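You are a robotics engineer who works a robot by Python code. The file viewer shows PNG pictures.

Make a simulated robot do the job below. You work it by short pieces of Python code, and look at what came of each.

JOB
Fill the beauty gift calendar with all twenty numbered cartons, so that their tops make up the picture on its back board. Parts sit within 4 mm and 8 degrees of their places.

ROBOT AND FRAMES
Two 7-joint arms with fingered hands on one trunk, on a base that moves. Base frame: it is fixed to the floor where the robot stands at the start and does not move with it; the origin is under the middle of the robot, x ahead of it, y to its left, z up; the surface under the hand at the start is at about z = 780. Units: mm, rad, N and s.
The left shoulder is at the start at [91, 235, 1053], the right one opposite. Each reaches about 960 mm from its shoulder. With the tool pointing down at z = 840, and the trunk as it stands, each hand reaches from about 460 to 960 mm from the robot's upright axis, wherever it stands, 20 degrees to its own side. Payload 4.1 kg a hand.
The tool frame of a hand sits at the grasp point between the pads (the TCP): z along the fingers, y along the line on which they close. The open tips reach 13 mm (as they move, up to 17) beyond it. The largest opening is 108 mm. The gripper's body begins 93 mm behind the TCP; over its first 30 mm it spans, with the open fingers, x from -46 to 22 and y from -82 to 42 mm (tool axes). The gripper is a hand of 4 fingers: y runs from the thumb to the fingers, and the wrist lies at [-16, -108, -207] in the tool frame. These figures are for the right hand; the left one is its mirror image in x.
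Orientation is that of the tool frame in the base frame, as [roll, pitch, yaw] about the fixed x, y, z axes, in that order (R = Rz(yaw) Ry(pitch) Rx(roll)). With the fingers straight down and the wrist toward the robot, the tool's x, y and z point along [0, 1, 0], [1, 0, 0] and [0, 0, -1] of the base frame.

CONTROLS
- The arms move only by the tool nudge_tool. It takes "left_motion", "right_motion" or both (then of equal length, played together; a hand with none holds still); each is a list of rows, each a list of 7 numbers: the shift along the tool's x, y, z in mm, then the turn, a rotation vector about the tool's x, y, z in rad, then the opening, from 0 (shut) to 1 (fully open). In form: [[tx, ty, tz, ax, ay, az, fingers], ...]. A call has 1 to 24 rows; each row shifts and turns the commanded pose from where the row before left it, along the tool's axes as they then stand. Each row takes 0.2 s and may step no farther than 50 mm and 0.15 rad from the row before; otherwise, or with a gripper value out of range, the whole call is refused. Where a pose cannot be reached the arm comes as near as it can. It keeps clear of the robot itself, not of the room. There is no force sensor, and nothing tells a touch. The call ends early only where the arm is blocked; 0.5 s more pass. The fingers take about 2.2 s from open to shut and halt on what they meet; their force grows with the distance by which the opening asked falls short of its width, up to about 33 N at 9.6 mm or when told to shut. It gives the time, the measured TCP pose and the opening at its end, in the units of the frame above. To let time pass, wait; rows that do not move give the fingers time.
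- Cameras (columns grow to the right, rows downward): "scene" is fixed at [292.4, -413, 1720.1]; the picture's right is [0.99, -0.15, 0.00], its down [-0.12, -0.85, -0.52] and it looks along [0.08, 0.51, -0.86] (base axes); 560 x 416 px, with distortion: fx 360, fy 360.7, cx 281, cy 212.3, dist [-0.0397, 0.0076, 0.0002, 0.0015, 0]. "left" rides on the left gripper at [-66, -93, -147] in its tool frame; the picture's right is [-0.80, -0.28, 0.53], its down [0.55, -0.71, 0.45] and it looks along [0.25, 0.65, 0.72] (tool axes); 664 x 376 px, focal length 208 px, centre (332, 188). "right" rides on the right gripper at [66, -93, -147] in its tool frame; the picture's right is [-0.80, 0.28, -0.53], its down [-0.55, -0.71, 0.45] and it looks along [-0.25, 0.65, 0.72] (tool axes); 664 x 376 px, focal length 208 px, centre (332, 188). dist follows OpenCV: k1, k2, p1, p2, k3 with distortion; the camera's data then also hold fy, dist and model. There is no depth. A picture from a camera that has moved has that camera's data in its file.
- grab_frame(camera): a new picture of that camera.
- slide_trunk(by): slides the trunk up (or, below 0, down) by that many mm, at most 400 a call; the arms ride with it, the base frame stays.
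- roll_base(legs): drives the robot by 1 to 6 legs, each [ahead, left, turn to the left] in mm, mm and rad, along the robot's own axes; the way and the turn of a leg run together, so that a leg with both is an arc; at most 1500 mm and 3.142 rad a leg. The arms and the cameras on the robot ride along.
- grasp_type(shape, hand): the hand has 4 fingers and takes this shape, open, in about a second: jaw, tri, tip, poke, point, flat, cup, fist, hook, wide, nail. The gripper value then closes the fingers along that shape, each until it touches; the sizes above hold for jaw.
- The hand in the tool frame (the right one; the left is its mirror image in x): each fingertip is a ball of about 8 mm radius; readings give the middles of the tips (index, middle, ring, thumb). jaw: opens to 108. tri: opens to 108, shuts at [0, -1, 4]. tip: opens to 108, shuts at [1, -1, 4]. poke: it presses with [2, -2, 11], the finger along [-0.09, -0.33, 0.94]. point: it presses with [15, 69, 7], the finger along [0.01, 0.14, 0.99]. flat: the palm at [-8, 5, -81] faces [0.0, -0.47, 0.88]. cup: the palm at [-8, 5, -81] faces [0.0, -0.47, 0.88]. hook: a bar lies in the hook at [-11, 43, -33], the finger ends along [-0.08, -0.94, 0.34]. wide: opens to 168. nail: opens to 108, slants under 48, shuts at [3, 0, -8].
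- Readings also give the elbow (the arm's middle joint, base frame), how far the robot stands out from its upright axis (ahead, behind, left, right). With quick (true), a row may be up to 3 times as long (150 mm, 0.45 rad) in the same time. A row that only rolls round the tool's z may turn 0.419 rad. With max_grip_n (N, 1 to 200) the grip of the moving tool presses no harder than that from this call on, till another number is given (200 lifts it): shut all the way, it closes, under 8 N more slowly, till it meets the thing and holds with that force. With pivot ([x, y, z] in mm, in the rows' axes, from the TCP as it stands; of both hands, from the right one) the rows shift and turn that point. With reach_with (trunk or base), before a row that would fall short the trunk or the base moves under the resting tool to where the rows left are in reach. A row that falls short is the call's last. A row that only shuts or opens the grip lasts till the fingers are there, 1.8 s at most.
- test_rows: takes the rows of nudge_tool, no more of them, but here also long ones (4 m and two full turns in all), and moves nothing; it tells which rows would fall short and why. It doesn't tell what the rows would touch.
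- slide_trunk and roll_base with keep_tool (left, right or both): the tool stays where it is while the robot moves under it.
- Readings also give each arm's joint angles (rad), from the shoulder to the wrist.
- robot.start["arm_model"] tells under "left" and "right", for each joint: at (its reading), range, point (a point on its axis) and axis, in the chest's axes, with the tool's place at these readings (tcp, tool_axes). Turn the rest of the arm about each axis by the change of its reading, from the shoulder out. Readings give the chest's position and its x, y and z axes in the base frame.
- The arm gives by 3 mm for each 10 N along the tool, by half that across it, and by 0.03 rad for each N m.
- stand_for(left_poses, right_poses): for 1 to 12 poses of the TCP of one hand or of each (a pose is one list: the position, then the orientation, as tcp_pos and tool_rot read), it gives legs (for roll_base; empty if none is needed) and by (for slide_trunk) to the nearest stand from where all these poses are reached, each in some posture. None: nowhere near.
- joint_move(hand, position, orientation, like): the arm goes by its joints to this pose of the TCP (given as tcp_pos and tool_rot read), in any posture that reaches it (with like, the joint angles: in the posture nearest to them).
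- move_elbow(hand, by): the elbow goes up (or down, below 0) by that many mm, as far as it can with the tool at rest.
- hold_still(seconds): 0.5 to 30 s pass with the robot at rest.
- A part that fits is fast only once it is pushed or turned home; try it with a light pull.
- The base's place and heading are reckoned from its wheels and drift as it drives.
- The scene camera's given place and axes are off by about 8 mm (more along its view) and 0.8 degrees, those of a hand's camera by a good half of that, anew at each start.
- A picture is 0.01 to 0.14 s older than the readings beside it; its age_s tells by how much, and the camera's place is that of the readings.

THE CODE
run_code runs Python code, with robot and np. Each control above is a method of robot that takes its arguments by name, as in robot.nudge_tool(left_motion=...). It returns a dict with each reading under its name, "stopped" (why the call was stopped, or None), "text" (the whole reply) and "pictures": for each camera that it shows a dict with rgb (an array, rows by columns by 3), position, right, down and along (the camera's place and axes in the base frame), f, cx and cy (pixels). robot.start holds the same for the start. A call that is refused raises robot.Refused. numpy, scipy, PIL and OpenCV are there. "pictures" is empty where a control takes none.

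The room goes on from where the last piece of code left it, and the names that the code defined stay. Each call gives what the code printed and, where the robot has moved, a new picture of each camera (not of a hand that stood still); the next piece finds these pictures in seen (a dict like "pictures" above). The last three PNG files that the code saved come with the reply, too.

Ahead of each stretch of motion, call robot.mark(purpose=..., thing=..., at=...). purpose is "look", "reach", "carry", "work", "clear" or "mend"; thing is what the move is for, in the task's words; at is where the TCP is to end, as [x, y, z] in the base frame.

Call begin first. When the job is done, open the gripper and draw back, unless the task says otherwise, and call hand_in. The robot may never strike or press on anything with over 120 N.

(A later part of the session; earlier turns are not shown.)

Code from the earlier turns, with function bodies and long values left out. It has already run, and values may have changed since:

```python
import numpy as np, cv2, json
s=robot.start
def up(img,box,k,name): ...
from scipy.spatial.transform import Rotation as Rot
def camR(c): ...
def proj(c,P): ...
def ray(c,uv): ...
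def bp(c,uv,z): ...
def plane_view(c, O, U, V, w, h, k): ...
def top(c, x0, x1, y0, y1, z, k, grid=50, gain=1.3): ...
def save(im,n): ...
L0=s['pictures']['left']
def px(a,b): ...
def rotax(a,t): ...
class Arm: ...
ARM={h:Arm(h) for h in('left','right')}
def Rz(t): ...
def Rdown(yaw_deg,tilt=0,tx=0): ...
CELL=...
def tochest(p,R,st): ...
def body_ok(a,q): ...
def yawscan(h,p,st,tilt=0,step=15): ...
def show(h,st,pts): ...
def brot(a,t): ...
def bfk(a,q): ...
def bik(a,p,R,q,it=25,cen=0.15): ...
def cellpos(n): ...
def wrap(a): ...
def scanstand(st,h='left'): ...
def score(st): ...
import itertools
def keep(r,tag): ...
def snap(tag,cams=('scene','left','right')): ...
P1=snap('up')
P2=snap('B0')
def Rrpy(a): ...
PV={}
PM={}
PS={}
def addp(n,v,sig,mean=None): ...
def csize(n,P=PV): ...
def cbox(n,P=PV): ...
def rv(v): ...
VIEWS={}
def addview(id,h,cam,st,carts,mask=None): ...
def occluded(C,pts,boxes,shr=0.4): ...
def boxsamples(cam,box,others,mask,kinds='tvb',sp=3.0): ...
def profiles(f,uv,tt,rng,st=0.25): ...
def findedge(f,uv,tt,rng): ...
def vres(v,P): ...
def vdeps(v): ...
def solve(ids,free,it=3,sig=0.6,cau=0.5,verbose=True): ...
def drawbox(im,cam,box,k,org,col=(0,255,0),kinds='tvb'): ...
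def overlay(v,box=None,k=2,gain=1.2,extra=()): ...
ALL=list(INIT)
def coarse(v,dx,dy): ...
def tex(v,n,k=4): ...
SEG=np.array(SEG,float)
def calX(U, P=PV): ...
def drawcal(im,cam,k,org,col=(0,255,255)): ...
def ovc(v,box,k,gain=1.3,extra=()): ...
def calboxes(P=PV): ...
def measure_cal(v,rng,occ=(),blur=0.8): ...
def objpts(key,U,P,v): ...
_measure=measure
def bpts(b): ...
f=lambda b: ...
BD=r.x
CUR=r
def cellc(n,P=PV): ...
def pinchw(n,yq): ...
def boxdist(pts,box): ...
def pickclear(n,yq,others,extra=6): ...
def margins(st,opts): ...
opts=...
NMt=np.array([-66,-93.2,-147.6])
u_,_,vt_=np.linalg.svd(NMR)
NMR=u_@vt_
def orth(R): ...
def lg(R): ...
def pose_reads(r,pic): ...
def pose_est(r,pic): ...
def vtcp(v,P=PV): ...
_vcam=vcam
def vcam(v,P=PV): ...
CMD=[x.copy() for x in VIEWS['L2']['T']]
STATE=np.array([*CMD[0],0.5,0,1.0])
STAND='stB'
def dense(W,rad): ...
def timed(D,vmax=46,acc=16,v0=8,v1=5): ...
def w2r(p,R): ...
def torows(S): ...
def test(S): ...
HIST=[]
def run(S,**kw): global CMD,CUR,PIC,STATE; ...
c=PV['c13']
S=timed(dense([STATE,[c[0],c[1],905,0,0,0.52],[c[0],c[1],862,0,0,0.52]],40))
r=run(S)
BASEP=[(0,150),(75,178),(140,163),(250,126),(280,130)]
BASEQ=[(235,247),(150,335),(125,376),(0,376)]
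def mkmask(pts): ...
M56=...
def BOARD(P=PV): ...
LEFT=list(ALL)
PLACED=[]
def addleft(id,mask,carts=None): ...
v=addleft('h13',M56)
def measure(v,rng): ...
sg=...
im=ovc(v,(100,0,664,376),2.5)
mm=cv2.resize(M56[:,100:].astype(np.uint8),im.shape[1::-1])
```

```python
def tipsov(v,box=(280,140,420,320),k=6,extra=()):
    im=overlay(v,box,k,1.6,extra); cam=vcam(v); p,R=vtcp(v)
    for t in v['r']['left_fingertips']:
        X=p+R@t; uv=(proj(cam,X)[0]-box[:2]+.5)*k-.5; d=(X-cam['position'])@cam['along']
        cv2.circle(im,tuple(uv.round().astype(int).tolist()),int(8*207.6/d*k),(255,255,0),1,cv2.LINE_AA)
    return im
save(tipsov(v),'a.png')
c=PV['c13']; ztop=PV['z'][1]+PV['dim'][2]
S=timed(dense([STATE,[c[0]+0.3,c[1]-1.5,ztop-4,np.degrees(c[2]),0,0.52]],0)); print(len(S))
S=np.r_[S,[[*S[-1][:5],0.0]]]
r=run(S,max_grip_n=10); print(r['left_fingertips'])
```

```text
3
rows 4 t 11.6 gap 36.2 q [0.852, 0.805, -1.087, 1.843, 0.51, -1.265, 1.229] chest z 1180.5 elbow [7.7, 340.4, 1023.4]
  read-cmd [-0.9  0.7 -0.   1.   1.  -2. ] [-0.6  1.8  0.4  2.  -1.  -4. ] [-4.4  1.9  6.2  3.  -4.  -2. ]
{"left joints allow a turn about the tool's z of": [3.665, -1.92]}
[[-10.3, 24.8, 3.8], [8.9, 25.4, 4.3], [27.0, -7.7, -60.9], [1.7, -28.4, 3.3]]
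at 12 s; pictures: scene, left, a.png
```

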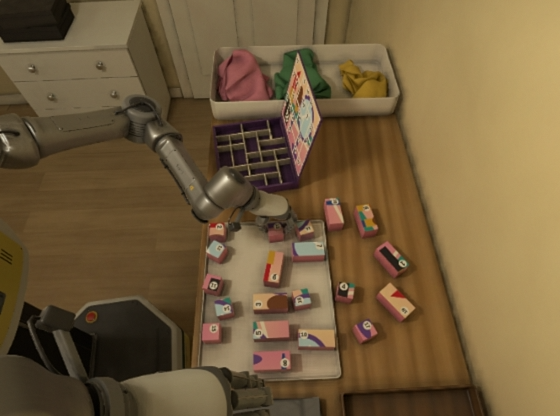

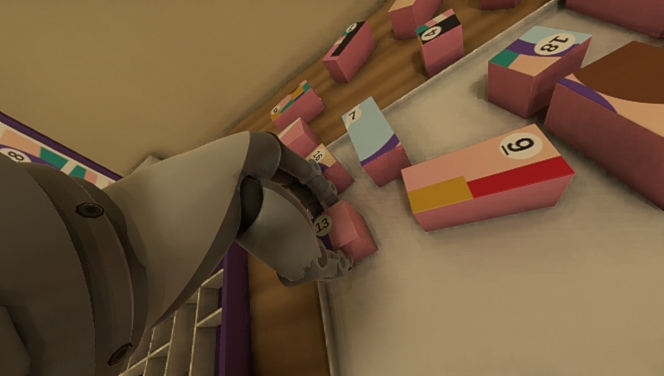

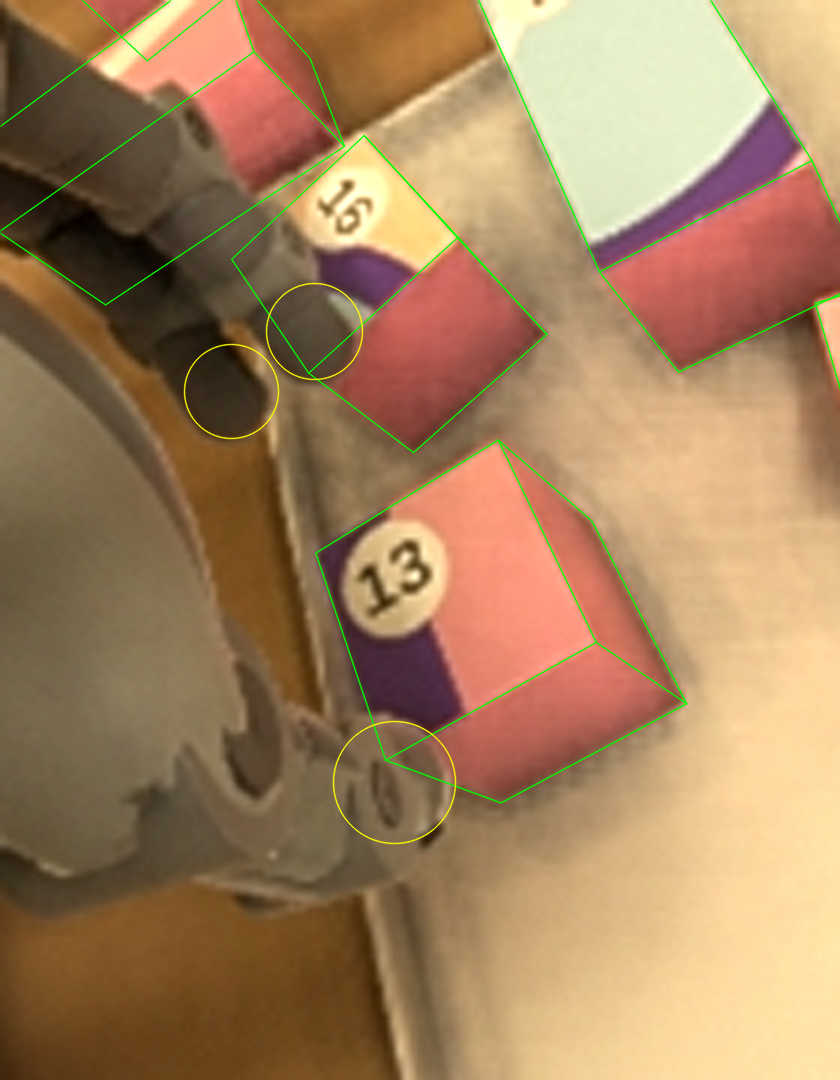

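```python
HELD={}
def hbox(v,P=PV):
    n=v['held']; p,R=vtcp(v,P); h=P[v['hp']]; return p+R@h[:3],R@rv(h[3:])@HELD[n],csize(n,P)/2
_vd=vdeps
def vdeps(v):
    d=['m_'+v['h'],'dim','z']+(['v_'+v['id'],v['st']] if v['h']!='scene' else [])
    for m in v['M']: d+= ['c%d'%m[0][1]] if m[0][0]=='c' else list(m[0][2])
    return set(d)
def measure(v,rng,hr=None):
    cam=vcam(v); B={n:cbox(n) for n in v['carts']}; M=[]; hb=[hbox(v)] if v.get('held') else []
    for n in v['carts']:
        r=boxsamples(cam,B[n],[B[k] for k in B if k!=n]+v.get('occ',[])+hb,v['mask'],kinds='t' if n>100 else 'tvb',sp=v.get('sp',3))
        if r is None or len(r[0])==0: continue
        U,uv,tt,K=r; q,nn,w=findedge(v['f'],uv,tt,rng); M.append((('c',n),U,q,nn,w*np.where(K=='t',1,0.6)))
    if hb:
        r=boxsamples(cam,hb[0],[],v['mask'],sp=2.0)
        U,uv,tt,K=r; q,nn,w=findedge(v['f'],uv,tt,hr or rng); M.append((('h',v['held'],(v['hp'],)),U,q,nn,w))
    if v.get('usecal',True):
        m=measure_cal(v,rng,occ=[BOARD()]+[B[n] for n in B if n>100]+hb)
        if m is not None: M.append(m)
    v['M']=M
M40=mkmask([(308,151),(334,177),(339,197),(326,210),(318,215),(312,222),(319,238),(330,247),(346,249),(355,268),(342,282),(285,291),(255,268)])
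def heldview(id,n,mask,first=True):
    if first: LEFT.remove(n)
    v=addleft(id,mask); v['held']=n; v['hp']='h%d'%n
    for rng in(4,2):
        v['held']=None; measure(v,rng); solve([id],['v_'+id],it=2,cau=rng/3,verbose=False)
    v['held']=n
    if first:
        p,R=vtcp(v); c,Rc,hs=cbox(n); HELD[n]=R.T@Rc; t=R.T@(c-p); tp=np.array(CUR['left_fingertips'])
        addp('h%d'%n,[*t,0,0,0],[2,2,.7,.02,.02,.04])
    return v
v=heldview('g13',13,M40); print(PV['h13'].round(3))
for rng in(4,3,2,1.5):
    measure(v,min(rng,2),rng); sg=solve(['g13'],['v_g13','h13'],it=2,cau=rng/3)
print(PV['h13'].round(3),sg['h13'].round(3),PV['v_g13'].round(4))
im=tipsov(v,(290,170,400,300),8,[hbox(v)])
def dots(im,v,org,k):
    for m in v['M']:
        if m[0][0]=='h':
            for q,w in zip(m[2],m[4]):
                if w>0.1: cv2.circle(im,tuple(((q-org+.5)*k-.5).round().astype(int).tolist()),2,(255,255,255),-1)
dots(im,v,np.array([290,170]),8); save(im,'a.png')
```

```text
[ 0.534  0.579 18.768  0.     0.     0.   ]
med res 0.155
med res 0.151
med res 0.146
med res 0.14
[ 0.481 -0.431 18.662 -0.002  0.001  0.004] [0.181 0.349 0.564 0.006 0.005 0.008] [-0.1524 -0.3113  0.445  -0.0009  0.0005  0.0004]
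at 12 s; pictures: a.png
```

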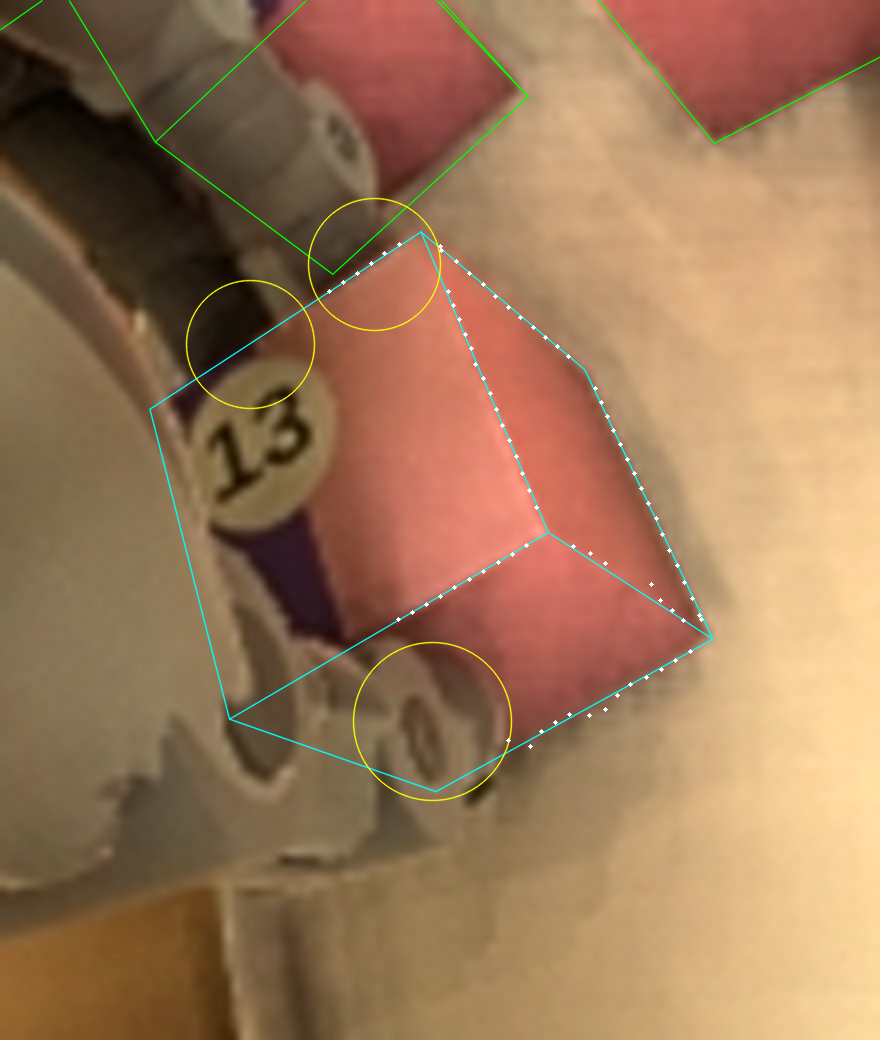

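```python
def yawof(R): return np.degrees(np.arctan2(R[1,0],R[0,0]))
def held_in_tool(n):
    h=PV[HP[n]]; return h[:3],rv(h[3:])@HELD[n]
HP={13:'h13'}
def place_state(n,yq,tilt,zb):
    t,Rh=held_in_tool(n); y=yq
    for _ in range(2): y+=wrap(np.degrees(PV['cal'][2])-yawof(Rdown(y,tilt)@Rh))
    R=Rdown(y,tilt); b=R@(t+Rh@[0,0,-PV['dim'][2]/2])
    return np.array([*(np.array([*cellc(n)[:2],zb])-b),y,tilt,0.0])
def carry(n,yq,via=(),zt=905,zb=830,go=True,**kw):
    e=place_state(n,yq,STATE[4],zb); a=STATE.copy(); a[2]=zt; b=e.copy(); b[2]=max(zt,e[2]+30)
    W=[STATE,a]; pts=[a[:2],*[np.array(x[:2]) for x in via],b[:2]]; L=np.r_[0,np.cumsum(np.linalg.norm(np.diff(pts,axis=0),axis=1))]
    for i,x in enumerate(via):
        w=a+(b-a)*L[i+1]/L[-1]; w[:len(x)]=x; W.append(w)
    W+=[b,e]; S=timed(dense(W,[28]+[70]*len(via)+[28])); t=test(S); print(len(S),t)
    if go and t.startswith('every'):
        robot.mark(purpose='carry',thing='carton %d'%n,at=[float(x) for x in e[:3]-[0,0,25]]); run(S,**kw); return True
    return S
def align_report(v,n):
    c,R,hs=hbox(v); Q=Rz(PV['cal'][2]); b=c-R[:,2]*hs[2]; d=Q.T@(b-cellc(n)); rr=np.degrees(lg(Q.T@R))
    print('bottom off cell (u,v,above dividers)',d.round(2),'rot deg',rr.round(2)); return d,rr
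def hoverview(n,mask,id=None,glob=False):
    id=id or 'o%d'%n; v=heldview(id,n,mask,first=False); old=HP[n]; hp='h%d_%s'%(n,id); addp(hp,PV[old],[.5,.5,.5,.01,.01,.01]); v['hp']=HP[n]=hp
    for rng in(3,2,1.5):
        measure(v,min(rng,2),rng); sg=solve([id],['v_'+id,hp],it=2,cau=rng/3,verbose=rng<2)
    print('slip',(PV[hp]-PV[old]).round(3),'view',PV['v_'+id].round(4),'pts',[(m[0][:2],int((m[4]>.3).sum())) for m in v['M'] if m[0][0]!='c' or m[0][1]>100])
    return v
carry(13,2)
v=hoverview(13,M40); align_report(v,13)
save(ovc(v,(150,100,550,376),3,1.4,[hbox(v)]),'a.png')
```

```text
10 every row is in reach
rows 10 t 14.9 gap 34.9 q [0.583, 1.368, -0.876, 2.065, 0.726, -0.97, 1.075] chest z 1177.9 elbow [-137.9, 479.5, 1124.9]
  read-cmd [-1.5 -0.6  1.   1.  -1.  -6. ] [-0.5  0.7  1.   2.  -2.  -4. ] [-4.1  0.2  3.   1.  -6.  -3. ]
{"left joints allow a turn about the tool's z of": [3.665, -2.094]}
med res 0.137
slip [ 0.021 -0.057 -0.084  0.003  0.006  0.005] view [ 0.6259  0.5114 -0.478  -0.0002 -0.0008  0.0019] pts [(('h', 13), 73), (('k', 0), 88)]
bottom off cell (u,v,above dividers) [-0.4  0.8 19.8] rot deg [ 0.45 -0.08 -0.46]
at 15 s; pictures: scene, left, a.png
```

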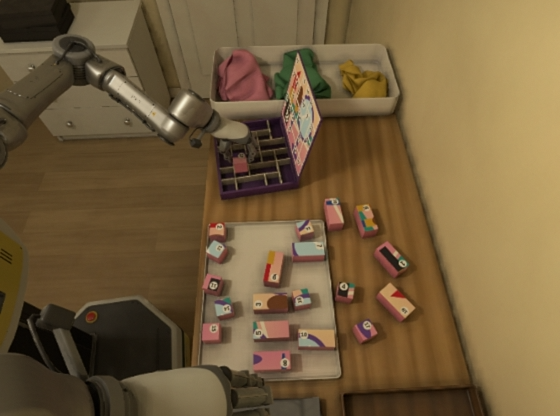

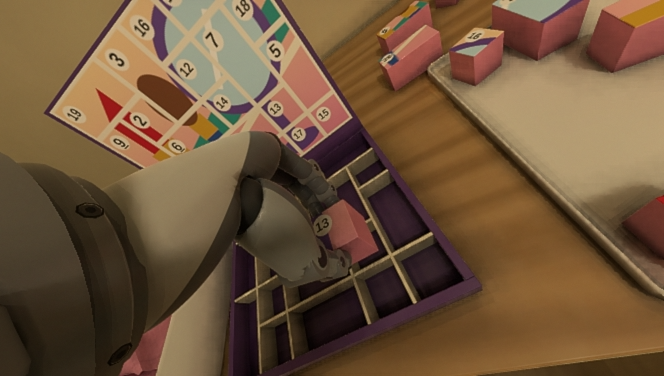

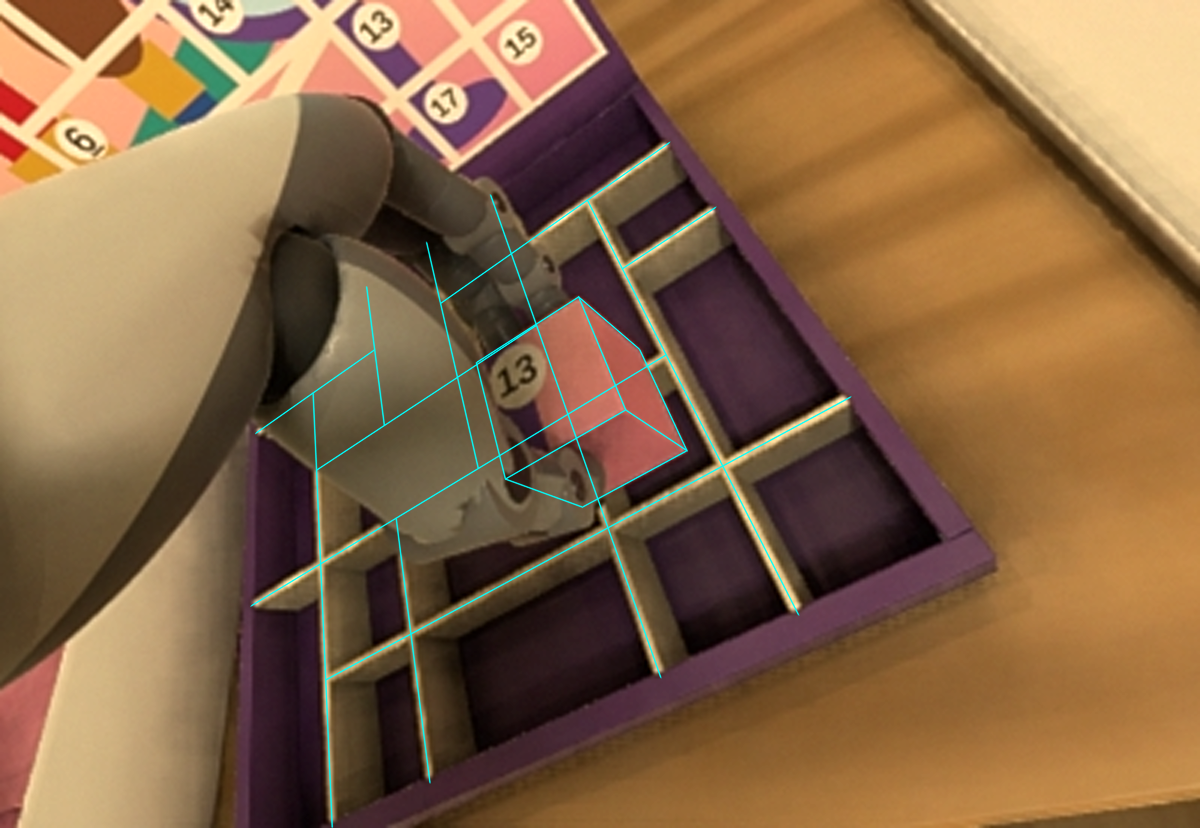

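```python
def refit(ids=None,rngs=(1.5,),show=('m_left','cal','cd','dim','z')):
    ids=ids or list(VIEWS)
    for rng in rngs:
        for i in ids: measure(VIEWS[i],rng)
        sg=solve(list(VIEWS),list(PV),it=2,cau=0.5)
    for n in show: print(n,PV[n].round(4),sg[n].round(4))
refit(rngs=(2,1.5)); align_report(v,13)
print(np.median(v['info'],0))
Q=bpts(BD); U=(Q[1]-Q[0]);U/=np.linalg.norm(U); V=Q[3]-Q[0];V/=np.linalg.norm(V)
save(plane_view(vcam(v),Q[0]-10*U-10*V,U,V,298,280,3),'a.png')
Rc=Rz(PV['cal'][2]); im=plane_view(vcam(v),calX([[0,0,130,20,0]])[0],-Rc[:,1],-Rc[:,0],180,265,4); im=np.clip(im*1.6,0,255).astype(np.uint8)
for u in(115,-115): cv2.line(im,(0,int((130-u)*4)),(720,int((130-u)*4)),(0,255,0),1)
cv2.line(im,(158*4,0),(158*4,1060),(0,255,0),1); save(im,'b.png')
# profile of a divider seen from above
prof=plane_view(vcam(v),calX([[-1.5,-1,-8,10,0]])[0],-Rc[:,1],-Rc[:,0],20,30,4).mean(0)[:,1]; print(prof.round()[16:64])
```

```text
med res 0.146
med res 0.145
m_left [-2.0403  1.2443  0.3447  0.0006  0.0025 -0.0065] [0.5113 0.541  0.8204 0.0014 0.0012 0.0017]
cal [307.3951 359.4988   0.0356] [0.8729 0.7481 0.0024]
cd [ 46.0715 810.1833   3.    ] [0.0917 0.84   0.01  ]
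dim [39.7528 85.8857 44.1793] [0.0663 0.1425 0.1078]
z [776.7865 780.8306] [0.8326 0.8184]
bottom off cell (u,v,above dividers) [-0.7   0.62 20.49] rot deg [ 0.44 -0.07 -0.53]
[ 21.71466553 143.36641572  65.00815663   3.02810233   2.26439823]
[ 15.  15.  15.  15.  15.  15.  15.  14.  13.  12.  10.  10.  11.  14.  21.  30.  42.  56.  72.  86.  98. 106. 111. 112. 112. 111. 109. 106. 100.  93.  84.
  75.  67.  61.  57.  55.  55.  55.  55.  55.  55.  55.  54.  54.  53.  53.  52.  52.]
at 15 s; pictures: a.png, b.png
```

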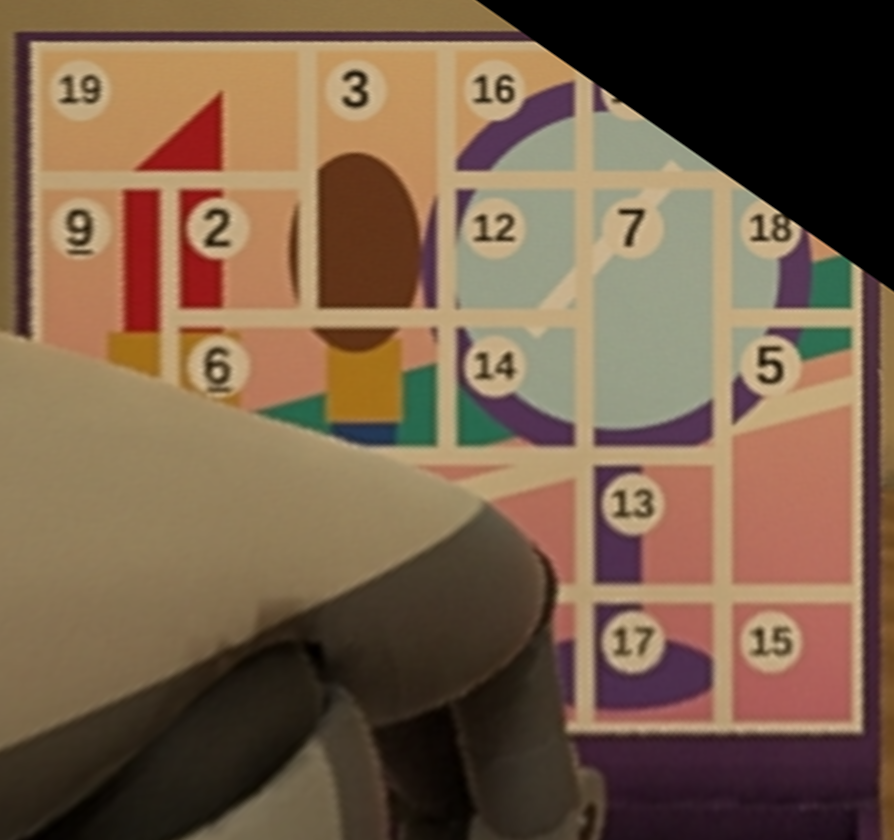

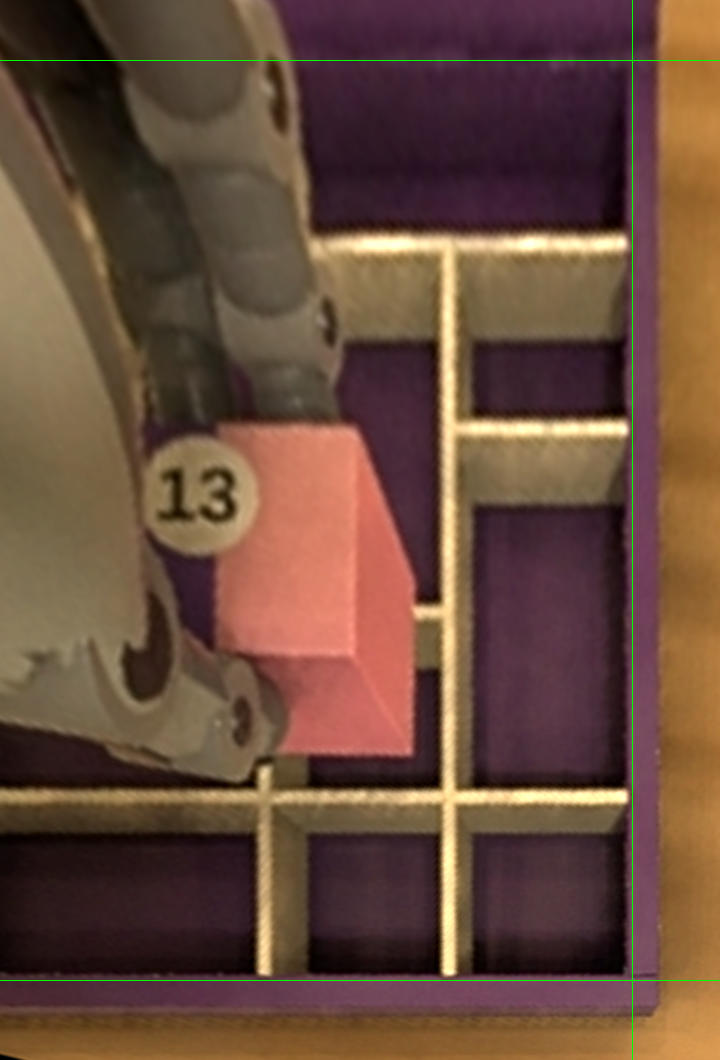

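```python
FLOOR=-25.4
def insert(v,n,above_floor,lead=1.0):
    d,rr=align_report(v,n); Q=Rz(PV['cal'][2]); e=STATE.copy()
    # turn about the carton's own middle, then shift
    c,R,hs=hbox(v); p,_=vtcp(v); dy=-rr[2]; arm=(c-R[:,2]*hs[2])-p
    e[3]+=dy; e[:2]-=(Q@d)[:2]+(Rz(np.radians(dy))@arm-arm)[:2]
    # a leaning carton is centred half way up its way in
    dz=d[2]-(FLOOR+above_floor); lean=R[:2,2]/R[2,2]; e[:2]-=lean*(-(FLOOR+above_floor))*0.3
    k=max(5,int(np.ceil(dz/7.0))); t=np.arange(1,k+1)/k; zz=dz*(0.6*t+0.4*np.sin(t*np.pi/2))
    S=[]
    for z in zz:
        x=STATE+(e-STATE)*min(1,z/max(d[2]-8,1)); x[2]=STATE[2]-z; S.append(x)
    t=test(S); print(t); assert t.startswith('every'); run(S)
insert(v,13,0.8)
v=hoverview(13,M40,'i13'); align_report(v,13)
save(ovc(v,(230,130,480,340),4,1.4,[hbox(v)]),'a.png')
```

```text
bottom off cell (u,v,above dividers) [-0.7   0.62 20.49] rot deg [ 0.44 -0.07 -0.53]
every row is in reach
rows 7 t 16.8 gap 34.6 q [0.527, 1.297, -0.895, 2.0, 0.63, -0.935, 1.091] chest z 1177.9 elbow [-140.7, 471.5, 1095.2]
  read-cmd [-1.1  0.8  0.2  2.   1.  -5. ] [-0.4  1.7  0.8  1.  -0.  -5. ] [-3.4  1.   2.8  1.  -4.  -3. ]
{"left joints allow a turn about the tool's z of": [3.665, -2.094]}
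med res 0.17
slip [ 0.441  0.061 -0.048 -0.     0.017  0.   ] view [ 0.2952 -0.3264 -0.3061 -0.0005 -0.0007  0.0006] pts [(('h', 13), 69), (('k', 0), 80)]
bottom off cell (u,v,above dividers) [  0.37   1.18 -25.  ] rot deg [ 1.39  0.01 -0.06]
at 17 s; pictures: scene, left, a.png
```

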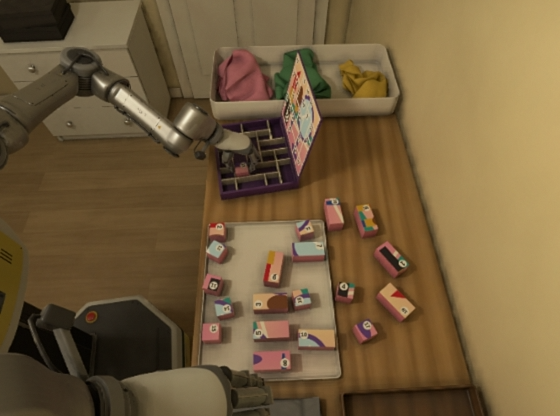

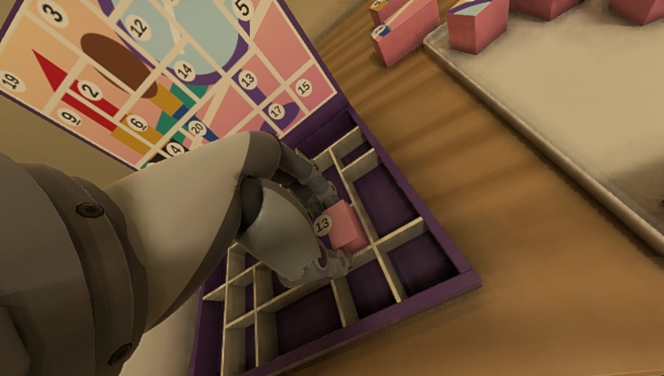

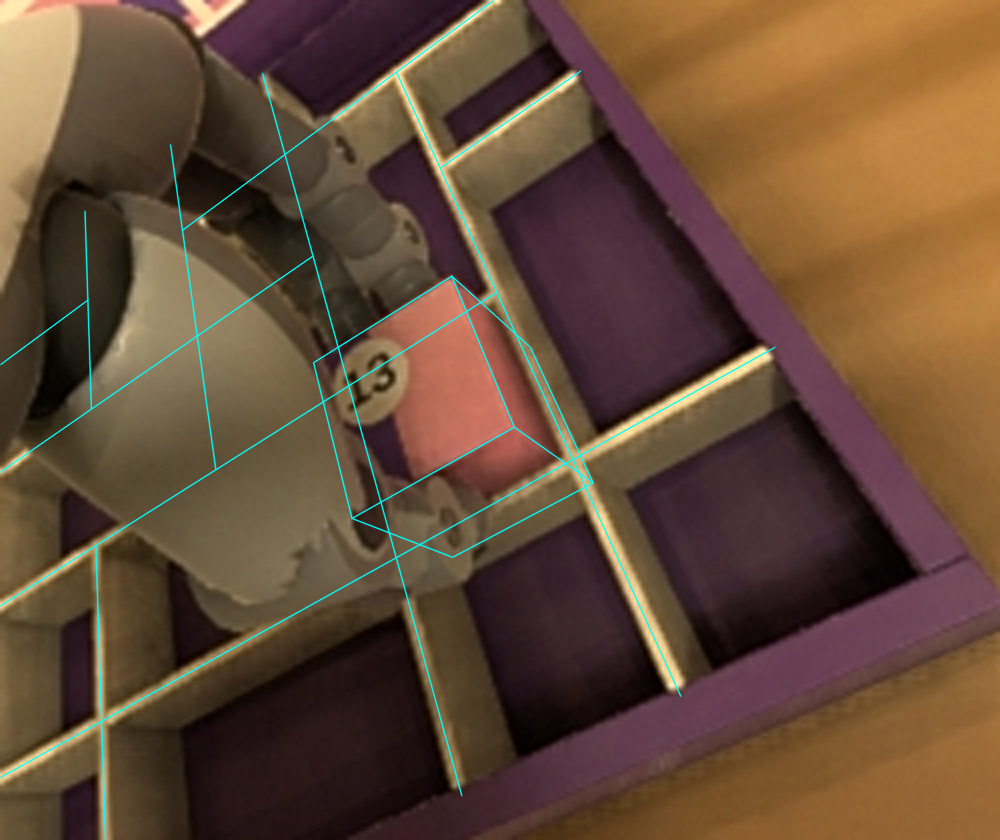

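```python
for n in ALL: CELL[n+100]=CELL[n]
addp('zf',[785],[4])
_cbox=cbox
def cbox(n,P=PV):
    if n<100: return _cbox(n,P)
    c=P['c%d'%n]; sz=csize(n,P); return np.array([c[0],c[1],P['zf'][0]+c[3]+sz[2]/2]),Rz(c[2]),sz/2
def vdeps(v):
    d=['m_'+v['h'],'dim','z','zf']+(['v_'+v['id'],v['st']] if v['h']!='scene' else [])
    for m in v['M']: d+= ['c%d'%m[0][1]] if m[0][0]=='c' else list(m[0][2])
    return set(d)
def divboxes():
    R=Rz(PV['cal'][2]); B=[]
    for a,b in SEG:
        m=(a+b)/2; d=np.abs(b-a); B.append((calX([[*m,0,0,-13]])[0],R,np.array([23*d[0]+1.5,23*d[1]+1.5,13])))
    return B
def measure(v,rng,hr=None):
    cam=vcam(v); B={n:cbox(n) for n in v['carts']}; M=[]; hb=[hbox(v)] if v.get('held') else []
    for n in v['carts']:
        r=boxsamples(cam,B[n],[B[k] for k in B if k!=n]+v.get('occ',[])*(n<100)+hb,v['mask'],kinds='t' if n>100 else 'tvb',sp=v.get('sp',3))
        if r is None or len(r[0])==0: continue
        U,uv,tt,K=r; q,nn,w=findedge(v['f'],uv,tt,rng); M.append((('c',n),U,q,nn,w*np.where(K=='t',1,0.6)))
    if hb:
        low=hb[0][0][2]-22<830 and np.linalg.norm(hb[0][0][:2]-PV['cal'][:2])<190
        r=boxsamples(cam,hb[0],(divboxes()+calboxes()+[B[n] for n in B if n>100]) if low else [B[n] for n in B if n<100],v['mask'],sp=2.0)
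        U,uv,tt,K=r; q,nn,w=findedge(v['f'],uv,tt,hr or rng); M.append((('h',v['held'],(v['hp'],)),U,q,nn,w))
    if v.get('usecal',True):
        m=measure_cal(v,rng,occ=[BOARD()]+[B[n] for n in B if n>100]+hb)
        if m is not None: M.append(m)
    v['M']=M
def gapval(g): return float(np.clip((g-2)/103.5,0,1))
def release(n,w,up=34,extra=11):
    o=gapval(w+extra); a=STATE.copy(); a[5]=o; e=a.copy(); e[2]+=up
    S=np.r_[[a],timed(dense([a,e],0),v0=6,v1=10)]
    robot.mark(purpose='clear',thing='carton %d'%n,at=[float(x) for x in e[:3]]); run(S)
    addp('c%d'%(n+100),[*cellc(n)[:2],PV['cal'][2],0],[1.5,1.5,.04,.3]); PLACED.append(n+100)
def seatview(n,mask):
    id='s%d'%n; v=addleft(id,mask); k='c%d'%(n+100); v['carts'].remove(n+100)
    for rng in(3,2): measure(v,rng); solve([id],['v_'+id],it=2,cau=rng/3,verbose=False)
    v['carts'].append(n+100); PS[k][3]=3
    for rng in(3,2,1.5): measure(v,rng); sg=solve([id],['v_'+id,k],it=2,cau=rng/3,verbose=rng<2)
    c=PV[k]; print('seat',n,'off',(Rz(PV['cal'][2]).T@np.r_[c[:2]-cellc(n)[:2],0])[:2].round(1),'yaw',np.degrees(c[2]-PV['cal'][2]).round(1),'dz',c[3].round(1),'+-',sg[k][3].round(1)); PS[k][3]=.3
    return v
measure(v,1.5); solve(['i13'],['v_i13',v['hp']]); align_report(v,13)
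release(13,40); v=seatview(13,M56)
save(ovc(v,(230,130,480,340),4,1.4),'a.png')
```

```text
med res 0.157
bottom off cell (u,v,above dividers) [  0.27   0.36 -25.13] rot deg [0.45 0.07 0.07]
rows 4 t 19.1 gap 50.4 q [0.579, 1.354, -0.892, 2.053, 0.702, -0.965, 1.093] chest z 1176.5 elbow [-138.0, 477.3, 1117.3]
  read-cmd [-1.7  0.6  0.8  2.  -1.  -5. ] [-1.7  1.2  0.8  2.  -2.  -3. ] [-4.6 -0.6  2.7 -0.  -4.  -3. ]
{"left joints allow a turn about the tool's z of": [3.665, -2.094]}
med res 0.169
seat 13 off [-0.5 -0.1] yaw -0.8 dz 1.4 +- 1.0
at 19 s; pictures: scene, left, a.png
```

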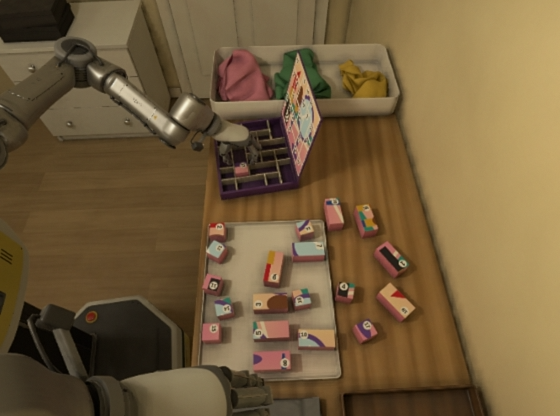

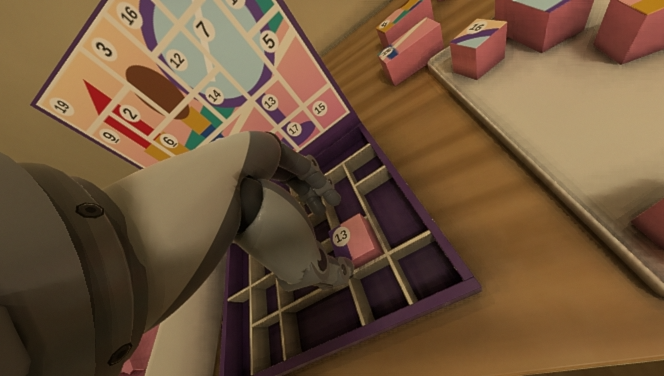

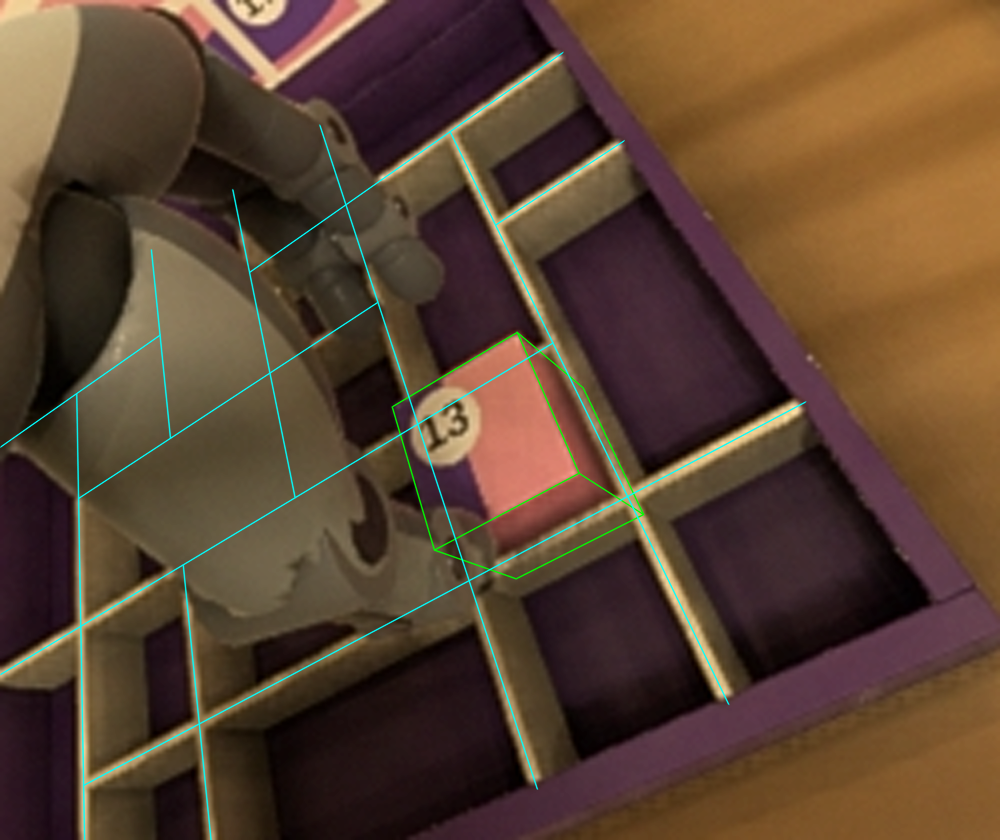

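```python
HANDPTS=np.array([[-10,30,4,9],[10,30,4,9],[3,-30,4,9],[-10,45,-30,12],[10,45,-30,12],[29,35,-40,11],[28,-8,-58,10],[5,-45,-35,18],[0,20,-85,25],[26,20,-85,25],[15,-45,-100,35],[-66,-93,-147,28],[-30,-90,-160,35],[16,-80,-165,45],[16,-108,-207,58]],float)
def clear_board(S,n=None,w=40):
    best=(1e9,)
    for x in S:
        R=Rdown(x[3],x[4]); H=HANDPTS.copy(); H[:5,1]+=(w-40)/2; H[2,1]-=(w-40)
        d=boxdist(x[:3]+H[:,:3]@R.T,BOARD())-H[:,3]
        if d.min()<best[0]: best=(round(d.min()),int(d.argmin()),x[:5].round().tolist())
        if n:
            t,Rh=held_in_tool(n); C=np.array(list(itertools.product((-1,0,1),(-1,0,1),(-1,1))))*csize(n)/2; d=boxdist(x[:3]+(t+C@Rh.T)@R.T,BOARD())
            if d.min()<best[0]: best=(round(d.min()),'carton',x[:5].round().tolist())
    return best
def pick_state(n,yq,tilt=0,depth=7.0,shift=0,extra=14):
    c,R,hs=cbox(n); y=wrap(yq-2+yawof(R)+45)-45; Rt=Rdown(y,tilt); Rf=Rdown(y,0)
    p=c+[0,0,hs[2]-depth]-Rt@[0,-1,4]+Rf[:,0]*shift
    return np.array([*p,y,tilt,gapval(pinchw(n,yq)+extra)])
def pick(n,yq,tilt=0,via=(),zt=885,go=True,close=True,hover=0,**kw):
    e=pick_state(n,yq,tilt,**kw); e[2]+=hover; a=STATE.copy(); a[2]=max(zt,a[2]); b=e.copy(); b[2]=max(zt,e[2]+25)
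    W=[STATE]+([a] if a[2]>STATE[2]+1 else []); pts=[a[:2],*[np.array(x[:2]) for x in via],b[:2]]; L=np.r_[0,np.cumsum(np.linalg.norm(np.diff(pts,axis=0),axis=1))]
    for i,x in enumerate(via):
        w=a+(b-a)*L[i+1]/L[-1]; w[:len(x)]=x; W.append(w)
    W+=[b,e]; S=timed(dense(W,[25]*(len(W)-3-len(via))+[70]*len(via)+[28]),v1=4)
    q=np.array([*cellc(n)[:2],905,yq,tilt,0]); b2=b.copy(); b2[2]=905; q2=q.copy(); q2[2]=828
    chain=np.r_[S[np.linspace(0,len(S)-1,13).round().astype(int)],[b2+(q-b2)*t for t in np.linspace(0,1,9)],[q2]]
    t=test(chain); print(len(S),e.round(1),t,'| board',clear_board(S,w=pinchw(n,yq)+14),'| near',pickclear(n,yq,LEFT,7))
    if go and t.startswith('every'):
        robot.mark(purpose='reach',thing='carton %d'%n,at=[float(x) for x in e[:3]])
        if close: S=np.r_[S,[[*S[-1][:5],0.0]]]
        r=run(S,max_grip_n=10); print(r['left_fingertips']); return True
    return S
def gripview(n,mask):
    id='g%d'%n; v=heldview(id,n,mask); HP[n]='h%d'%n; h0=PV[HP[n]].copy()
    for rng in(4,3,2,1.5):
        measure(v,min(rng,2),rng); sg=solve([id],['v_'+id,HP[n]],it=2,cau=rng/3,verbose=rng<2)
    print('in hand',h0[:3].round(2),'->',PV[HP[n]].round(3),'view',PV['v_'+id].round(4))
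    return v
def showheld(v,name='a.png',box=(250,130,470,330),k=4):
    im=ovc(v,box,k,1.5,[hbox(v)]); dots(im,v,np.array(box[:2]),k); save(im,name)
refit(['i13','s13'],show=('m_left','cal','cd','zf'))
if pick(9,92) is True:
    v=gripview(9,M40); showheld(v)
```

```text
med res 0.148
m_left [-2.085   1.1179  0.3441  0.0002  0.0024 -0.0072] [0.3932 0.4154 0.7308 0.0011 0.001  0.0014]
cal [307.2412 359.9      0.0363] [0.6422 0.5487 0.0019]
cd [ 46.1269 810.0316   3.    ] [0.0816 0.7164 0.01  ]
zf [786.4471] [1.2352]
12 [320.7 -49.5 822.  -17.5   0.    0.5] every row is in reach | board (105, 4, [277.0, 214.0, 885.0, -2.0, 0.0]) | near {}
rows 13 t 24.2 gap 33.3 q [0.923, 0.668, -1.154, 1.845, 0.545, -1.213, 1.073] chest z 1177.1 elbow [41.4, 288.9, 1017.6]
  read-cmd [-1.3  0.5  1.7  0.   5.   4. ] [-1.2  1.3  1.   2.   2.   4. ] [-5.1  0.   3.4  1.   1.   0. ]
{"left joints allow a turn about the tool's z of": [3.665, -2.094]}
[[-10.0, 21.6, 6.0], [8.7, 23.3, 4.2], [27.2, -3.1, -71.5], [2.1, -27.0, 2.8]]
med res 0.153
in hand [-0.13  1.15 19.88] -> [ 0.049 -0.994 20.167  0.01  -0.002  0.036] view [-0.7279 -0.1523 -0.5638  0.0017 -0.     -0.0008]
at 24 s; pictures: scene, left, a.png
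```

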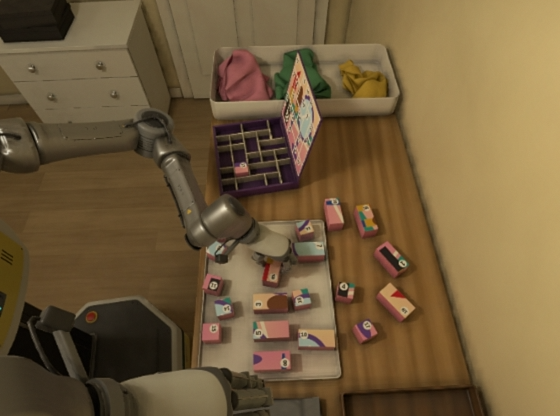

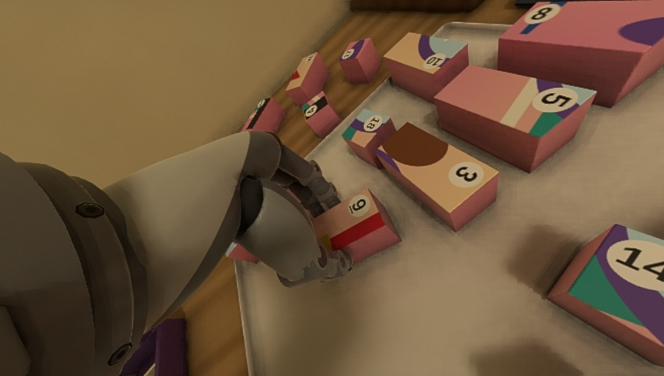

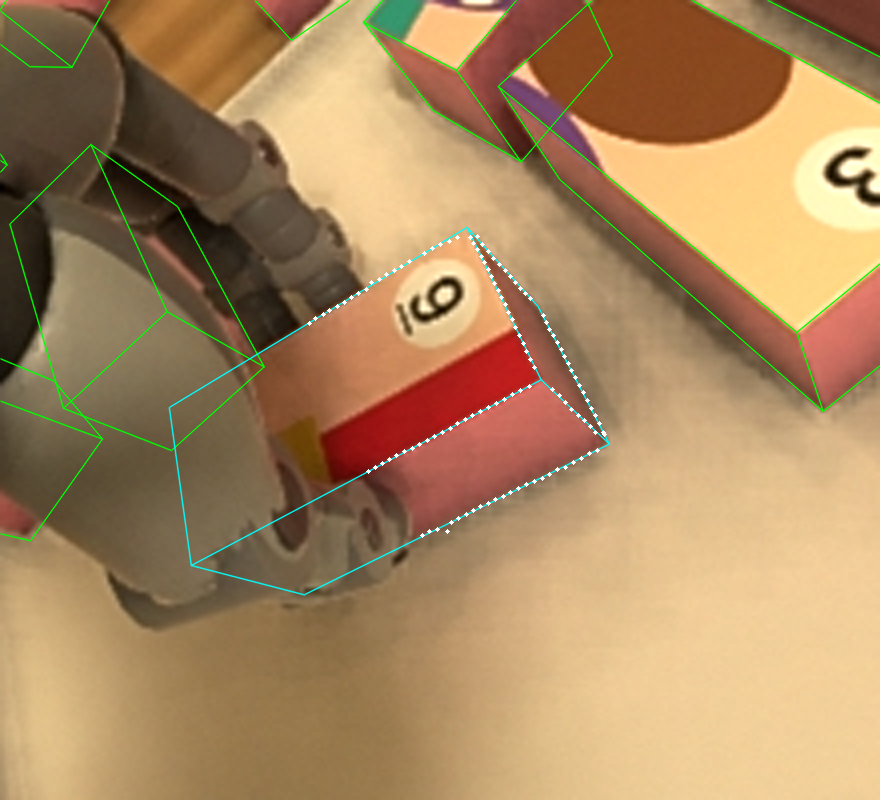

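```python
def carry(n,yq,via=(),zt=905,zb=834,go=True,**kw):
    e=place_state(n,yq,STATE[4],zb); a=STATE.copy(); a[2]=zt; b=e.copy(); b[2]=max(zt,e[2]+30)
    W=[STATE,a]; pts=[a[:2],*[np.array(x[:2]) for x in via],b[:2]]; L=np.r_[0,np.cumsum(np.linalg.norm(np.diff(pts,axis=0),axis=1))]
    for i,x in enumerate(via):
        w=a+(b-a)*L[i+1]/L[-1]; w[:len(x)]=x; W.append(w)
    W+=[b,e]; D=dense(W,[28]+[70]*len(via)+[28]); S=timed(D); t=test(S); cb=clear_board(D[::10],n,pinchw(n,yq)); print(len(S),t,'| board',cb)
    if go and t.startswith('every') and cb[0]>4:
        robot.mark(purpose='carry',thing='carton %d'%n,at=[float(x) for x in e[:3]-[0,0,40]]); run(S,**kw); return True
    return S
if carry(9,92) is True:
    v=hoverview(9,M40); align_report(v,9); refit(['g9','o9']); align_report(v,9); showheld(v,box=(150,60,560,376),k=3)
```

```text
18 every row is in reach | board (39, 11, [326.0, 477.0, 879.0, 94.0, 0.0])
rows 18 t 29.1 gap 33.5 q [0.826, 1.021, -0.791, 1.314, 0.677, -1.784, 1.948] chest z 1176.4 elbow [-27.4, 402.3, 1074.8]
  read-cmd [ 0.2  0.1  0.1  3.   0.  -1. ] [-1.2  1.2 -1.   2.  -2.  -3. ] [-4.8  0.4  2.8  2.  -6.   2. ]
{"left joints allow a turn about the tool's z of": [2.793, -0.698]}
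med res 0.087
slip [-0.027 -0.106 -0.047  0.002 -0.011 -0.   ] view [ 3.4659  2.1068 -1.003   0.0009 -0.0009  0.0015] pts [(('h', 9), 116), (('k', 0), 69)]
bottom off cell (u,v,above dividers) [ 3.41  2.62 22.6 ] rot deg [-0.27 -0.95 -0.01]
med res 0.144
m_left [-1.5046  0.5766  0.1281 -0.0015  0.0007 -0.0095] [0.2945 0.3238 0.4611 0.0009 0.0008 0.0011]
cal [305.9608 358.6056   0.0391] [0.3709 0.3609 0.0014]
cd [ 45.9593 811.1228   3.    ] [0.0671 0.5144 0.01  ]
dim [39.7093 85.8832 44.1765] [0.0506 0.1084 0.0836]
z [777.2024 781.4834] [0.5071 0.4946]
bottom off cell (u,v,above dividers) [ 3.39  2.96 21.97] rot deg [-0.32 -0.92 -0.07]
at 29 s; pictures: scene, left, a.png
```

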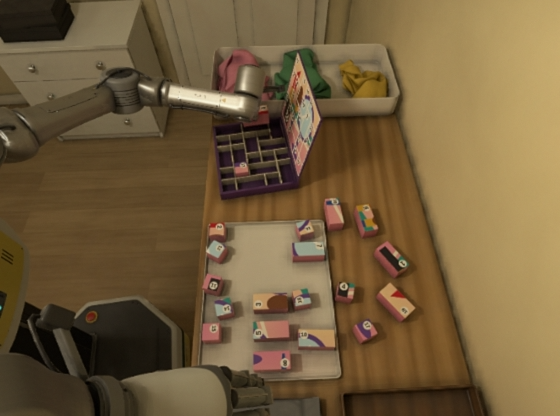

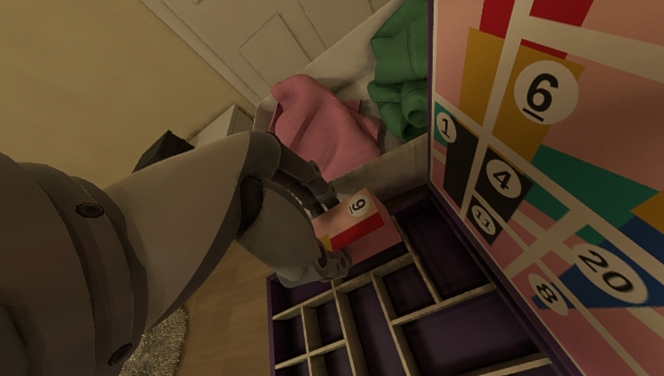

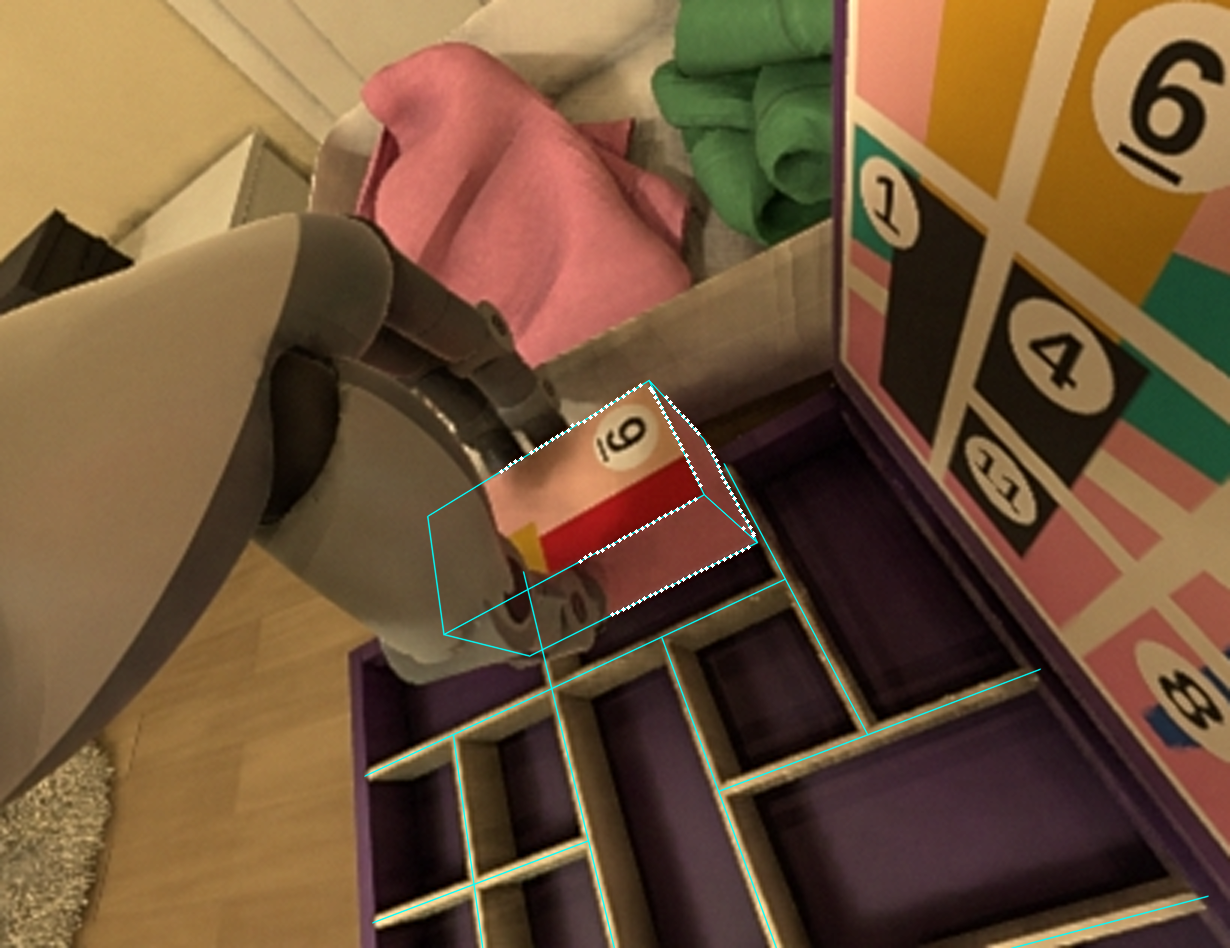

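```python
def mountT(m): return NMt+NMR@m[:3],NMR@rv(m[3:])
def refit(ids=(),rngs=(1.5,),show=('m_left','cal','cd','z','zf'),use=None):
    m0=PV['m_left'].copy(); use=use or list(VIEWS)
    for rng in rngs:
        for i in ids: measure(VIEWS[i],rng)
        for n in PLACED: PM['c%d'%n][:3]=[*cellc(n)[:2],PV['cal'][2]]
        bak={i:VIEWS[i]['M'] for i in use}
        for i in use: VIEWS[i]['M']=[m for m in bak[i] if m[0][0]!='h']
        sg=solve(use,[k for k in PV if k[0]!='h' and (k[:2]!='v_' or k[2:] in use)],it=2,cau=0.5)
        for i in use: VIEWS[i]['M']=bak[i]
        (t0_,R0_),(t1,R1)=mountT(m0),mountT(PV['m_left']); D=R1@R0_.T; m0=PV['m_left'].copy()
        for k in PV:
            if k[0]=='h':
                for A in(PV,PM): A[k][:3]=t1+D@(A[k][:3]-t0_); A[k][3:]=lg(D@rv(A[k][3:]))
    for n in show: print(n,PV[n].round(4),sg[n].round(4))
refit(list(VIEWS),(2,1.5,1.5))
for k in PV:
    if k[:2]=='v_' or k[0]=='h': print(k,PV[k][:3].round(2),(1000*PV[k][3:]).round(1))
align_report(v,9); showheld(v,box=(150,60,560,376),k=3)
```

```text
med res 0.152
med res 0.149
med res 0.15
m_left [ 0.3867  0.4246 -0.5786  0.      0.0022 -0.0072] [1.0069 0.8957 1.2838 0.001  0.0009 0.0013]
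cal [306.2654 357.1916   0.0361] [0.4801 0.4886 0.0017]
cd [ 46.0836 810.2025   3.    ] [0.075 1.726 0.01 ]
z [776.4805 780.8772] [1.7285 1.7231]
zf [786.5602] [1.9339]
v_L0 [ 0.33  0.58 -0.71] [ 0.9 -0.2 -0.2]
v_R0 [ 0.43 -0.67  0.22] [-0.9 -0.8  0.1]
v_L1 [-0.54 -0.4  -0.65] [ 0.1  1.1 -0. ]
v_R1 [-0.23  0.48 -0.03] [ 0.7  0.7 -0.5]
v_L2 [-0.29  0.08  0.34] [ 0.5 -0.6 -0.1]
v_R2 [-0.08  0.   -0.1 ] [ 0.6 -0.4  0.5]
v_h13 [0.19 0.1  0.47] [-0.  -0.  -1.4]
v_g13 [-0.24 -0.12  0.83] [-0.5  1.1 -0.3]
h13 [-2.07 -1.09 19.13] [-2.2  0.7  0.9]
v_o13 [-0.22  0.66 -0.04] [-0.2 -0.4  1.1]
h13_o13 [-2.01 -1.12 19.09] [1.5 6.8 8.7]
v_i13 [-0.09 -0.12  0.  ] [-0.4 -0.6  0.4]
h13_i13 [-1.95 -1.06 19.18] [0.5 9.9 6.9]
v_s13 [ 0.45 -0.2   0.49] [-0.4 -0.3  0.3]
v_g9 [ 0.1  -0.35 -0.54] [ 0.5 -0.1 -0.8]
h9 [-2.51 -1.83 20.48] [10.4 -1.4 36.5]
v_o9 [ 0.22  0.05 -0.45] [ 0.1 -0.1  1. ]
h9_o9 [-2.52 -1.9  20.49] [ 12.5 -12.7  37. ]
bottom off cell (u,v,above dividers) [ 3.69  2.72 22.61] rot deg [-0.34 -0.9  -0.08]
at 29 s; pictures: a.png
```

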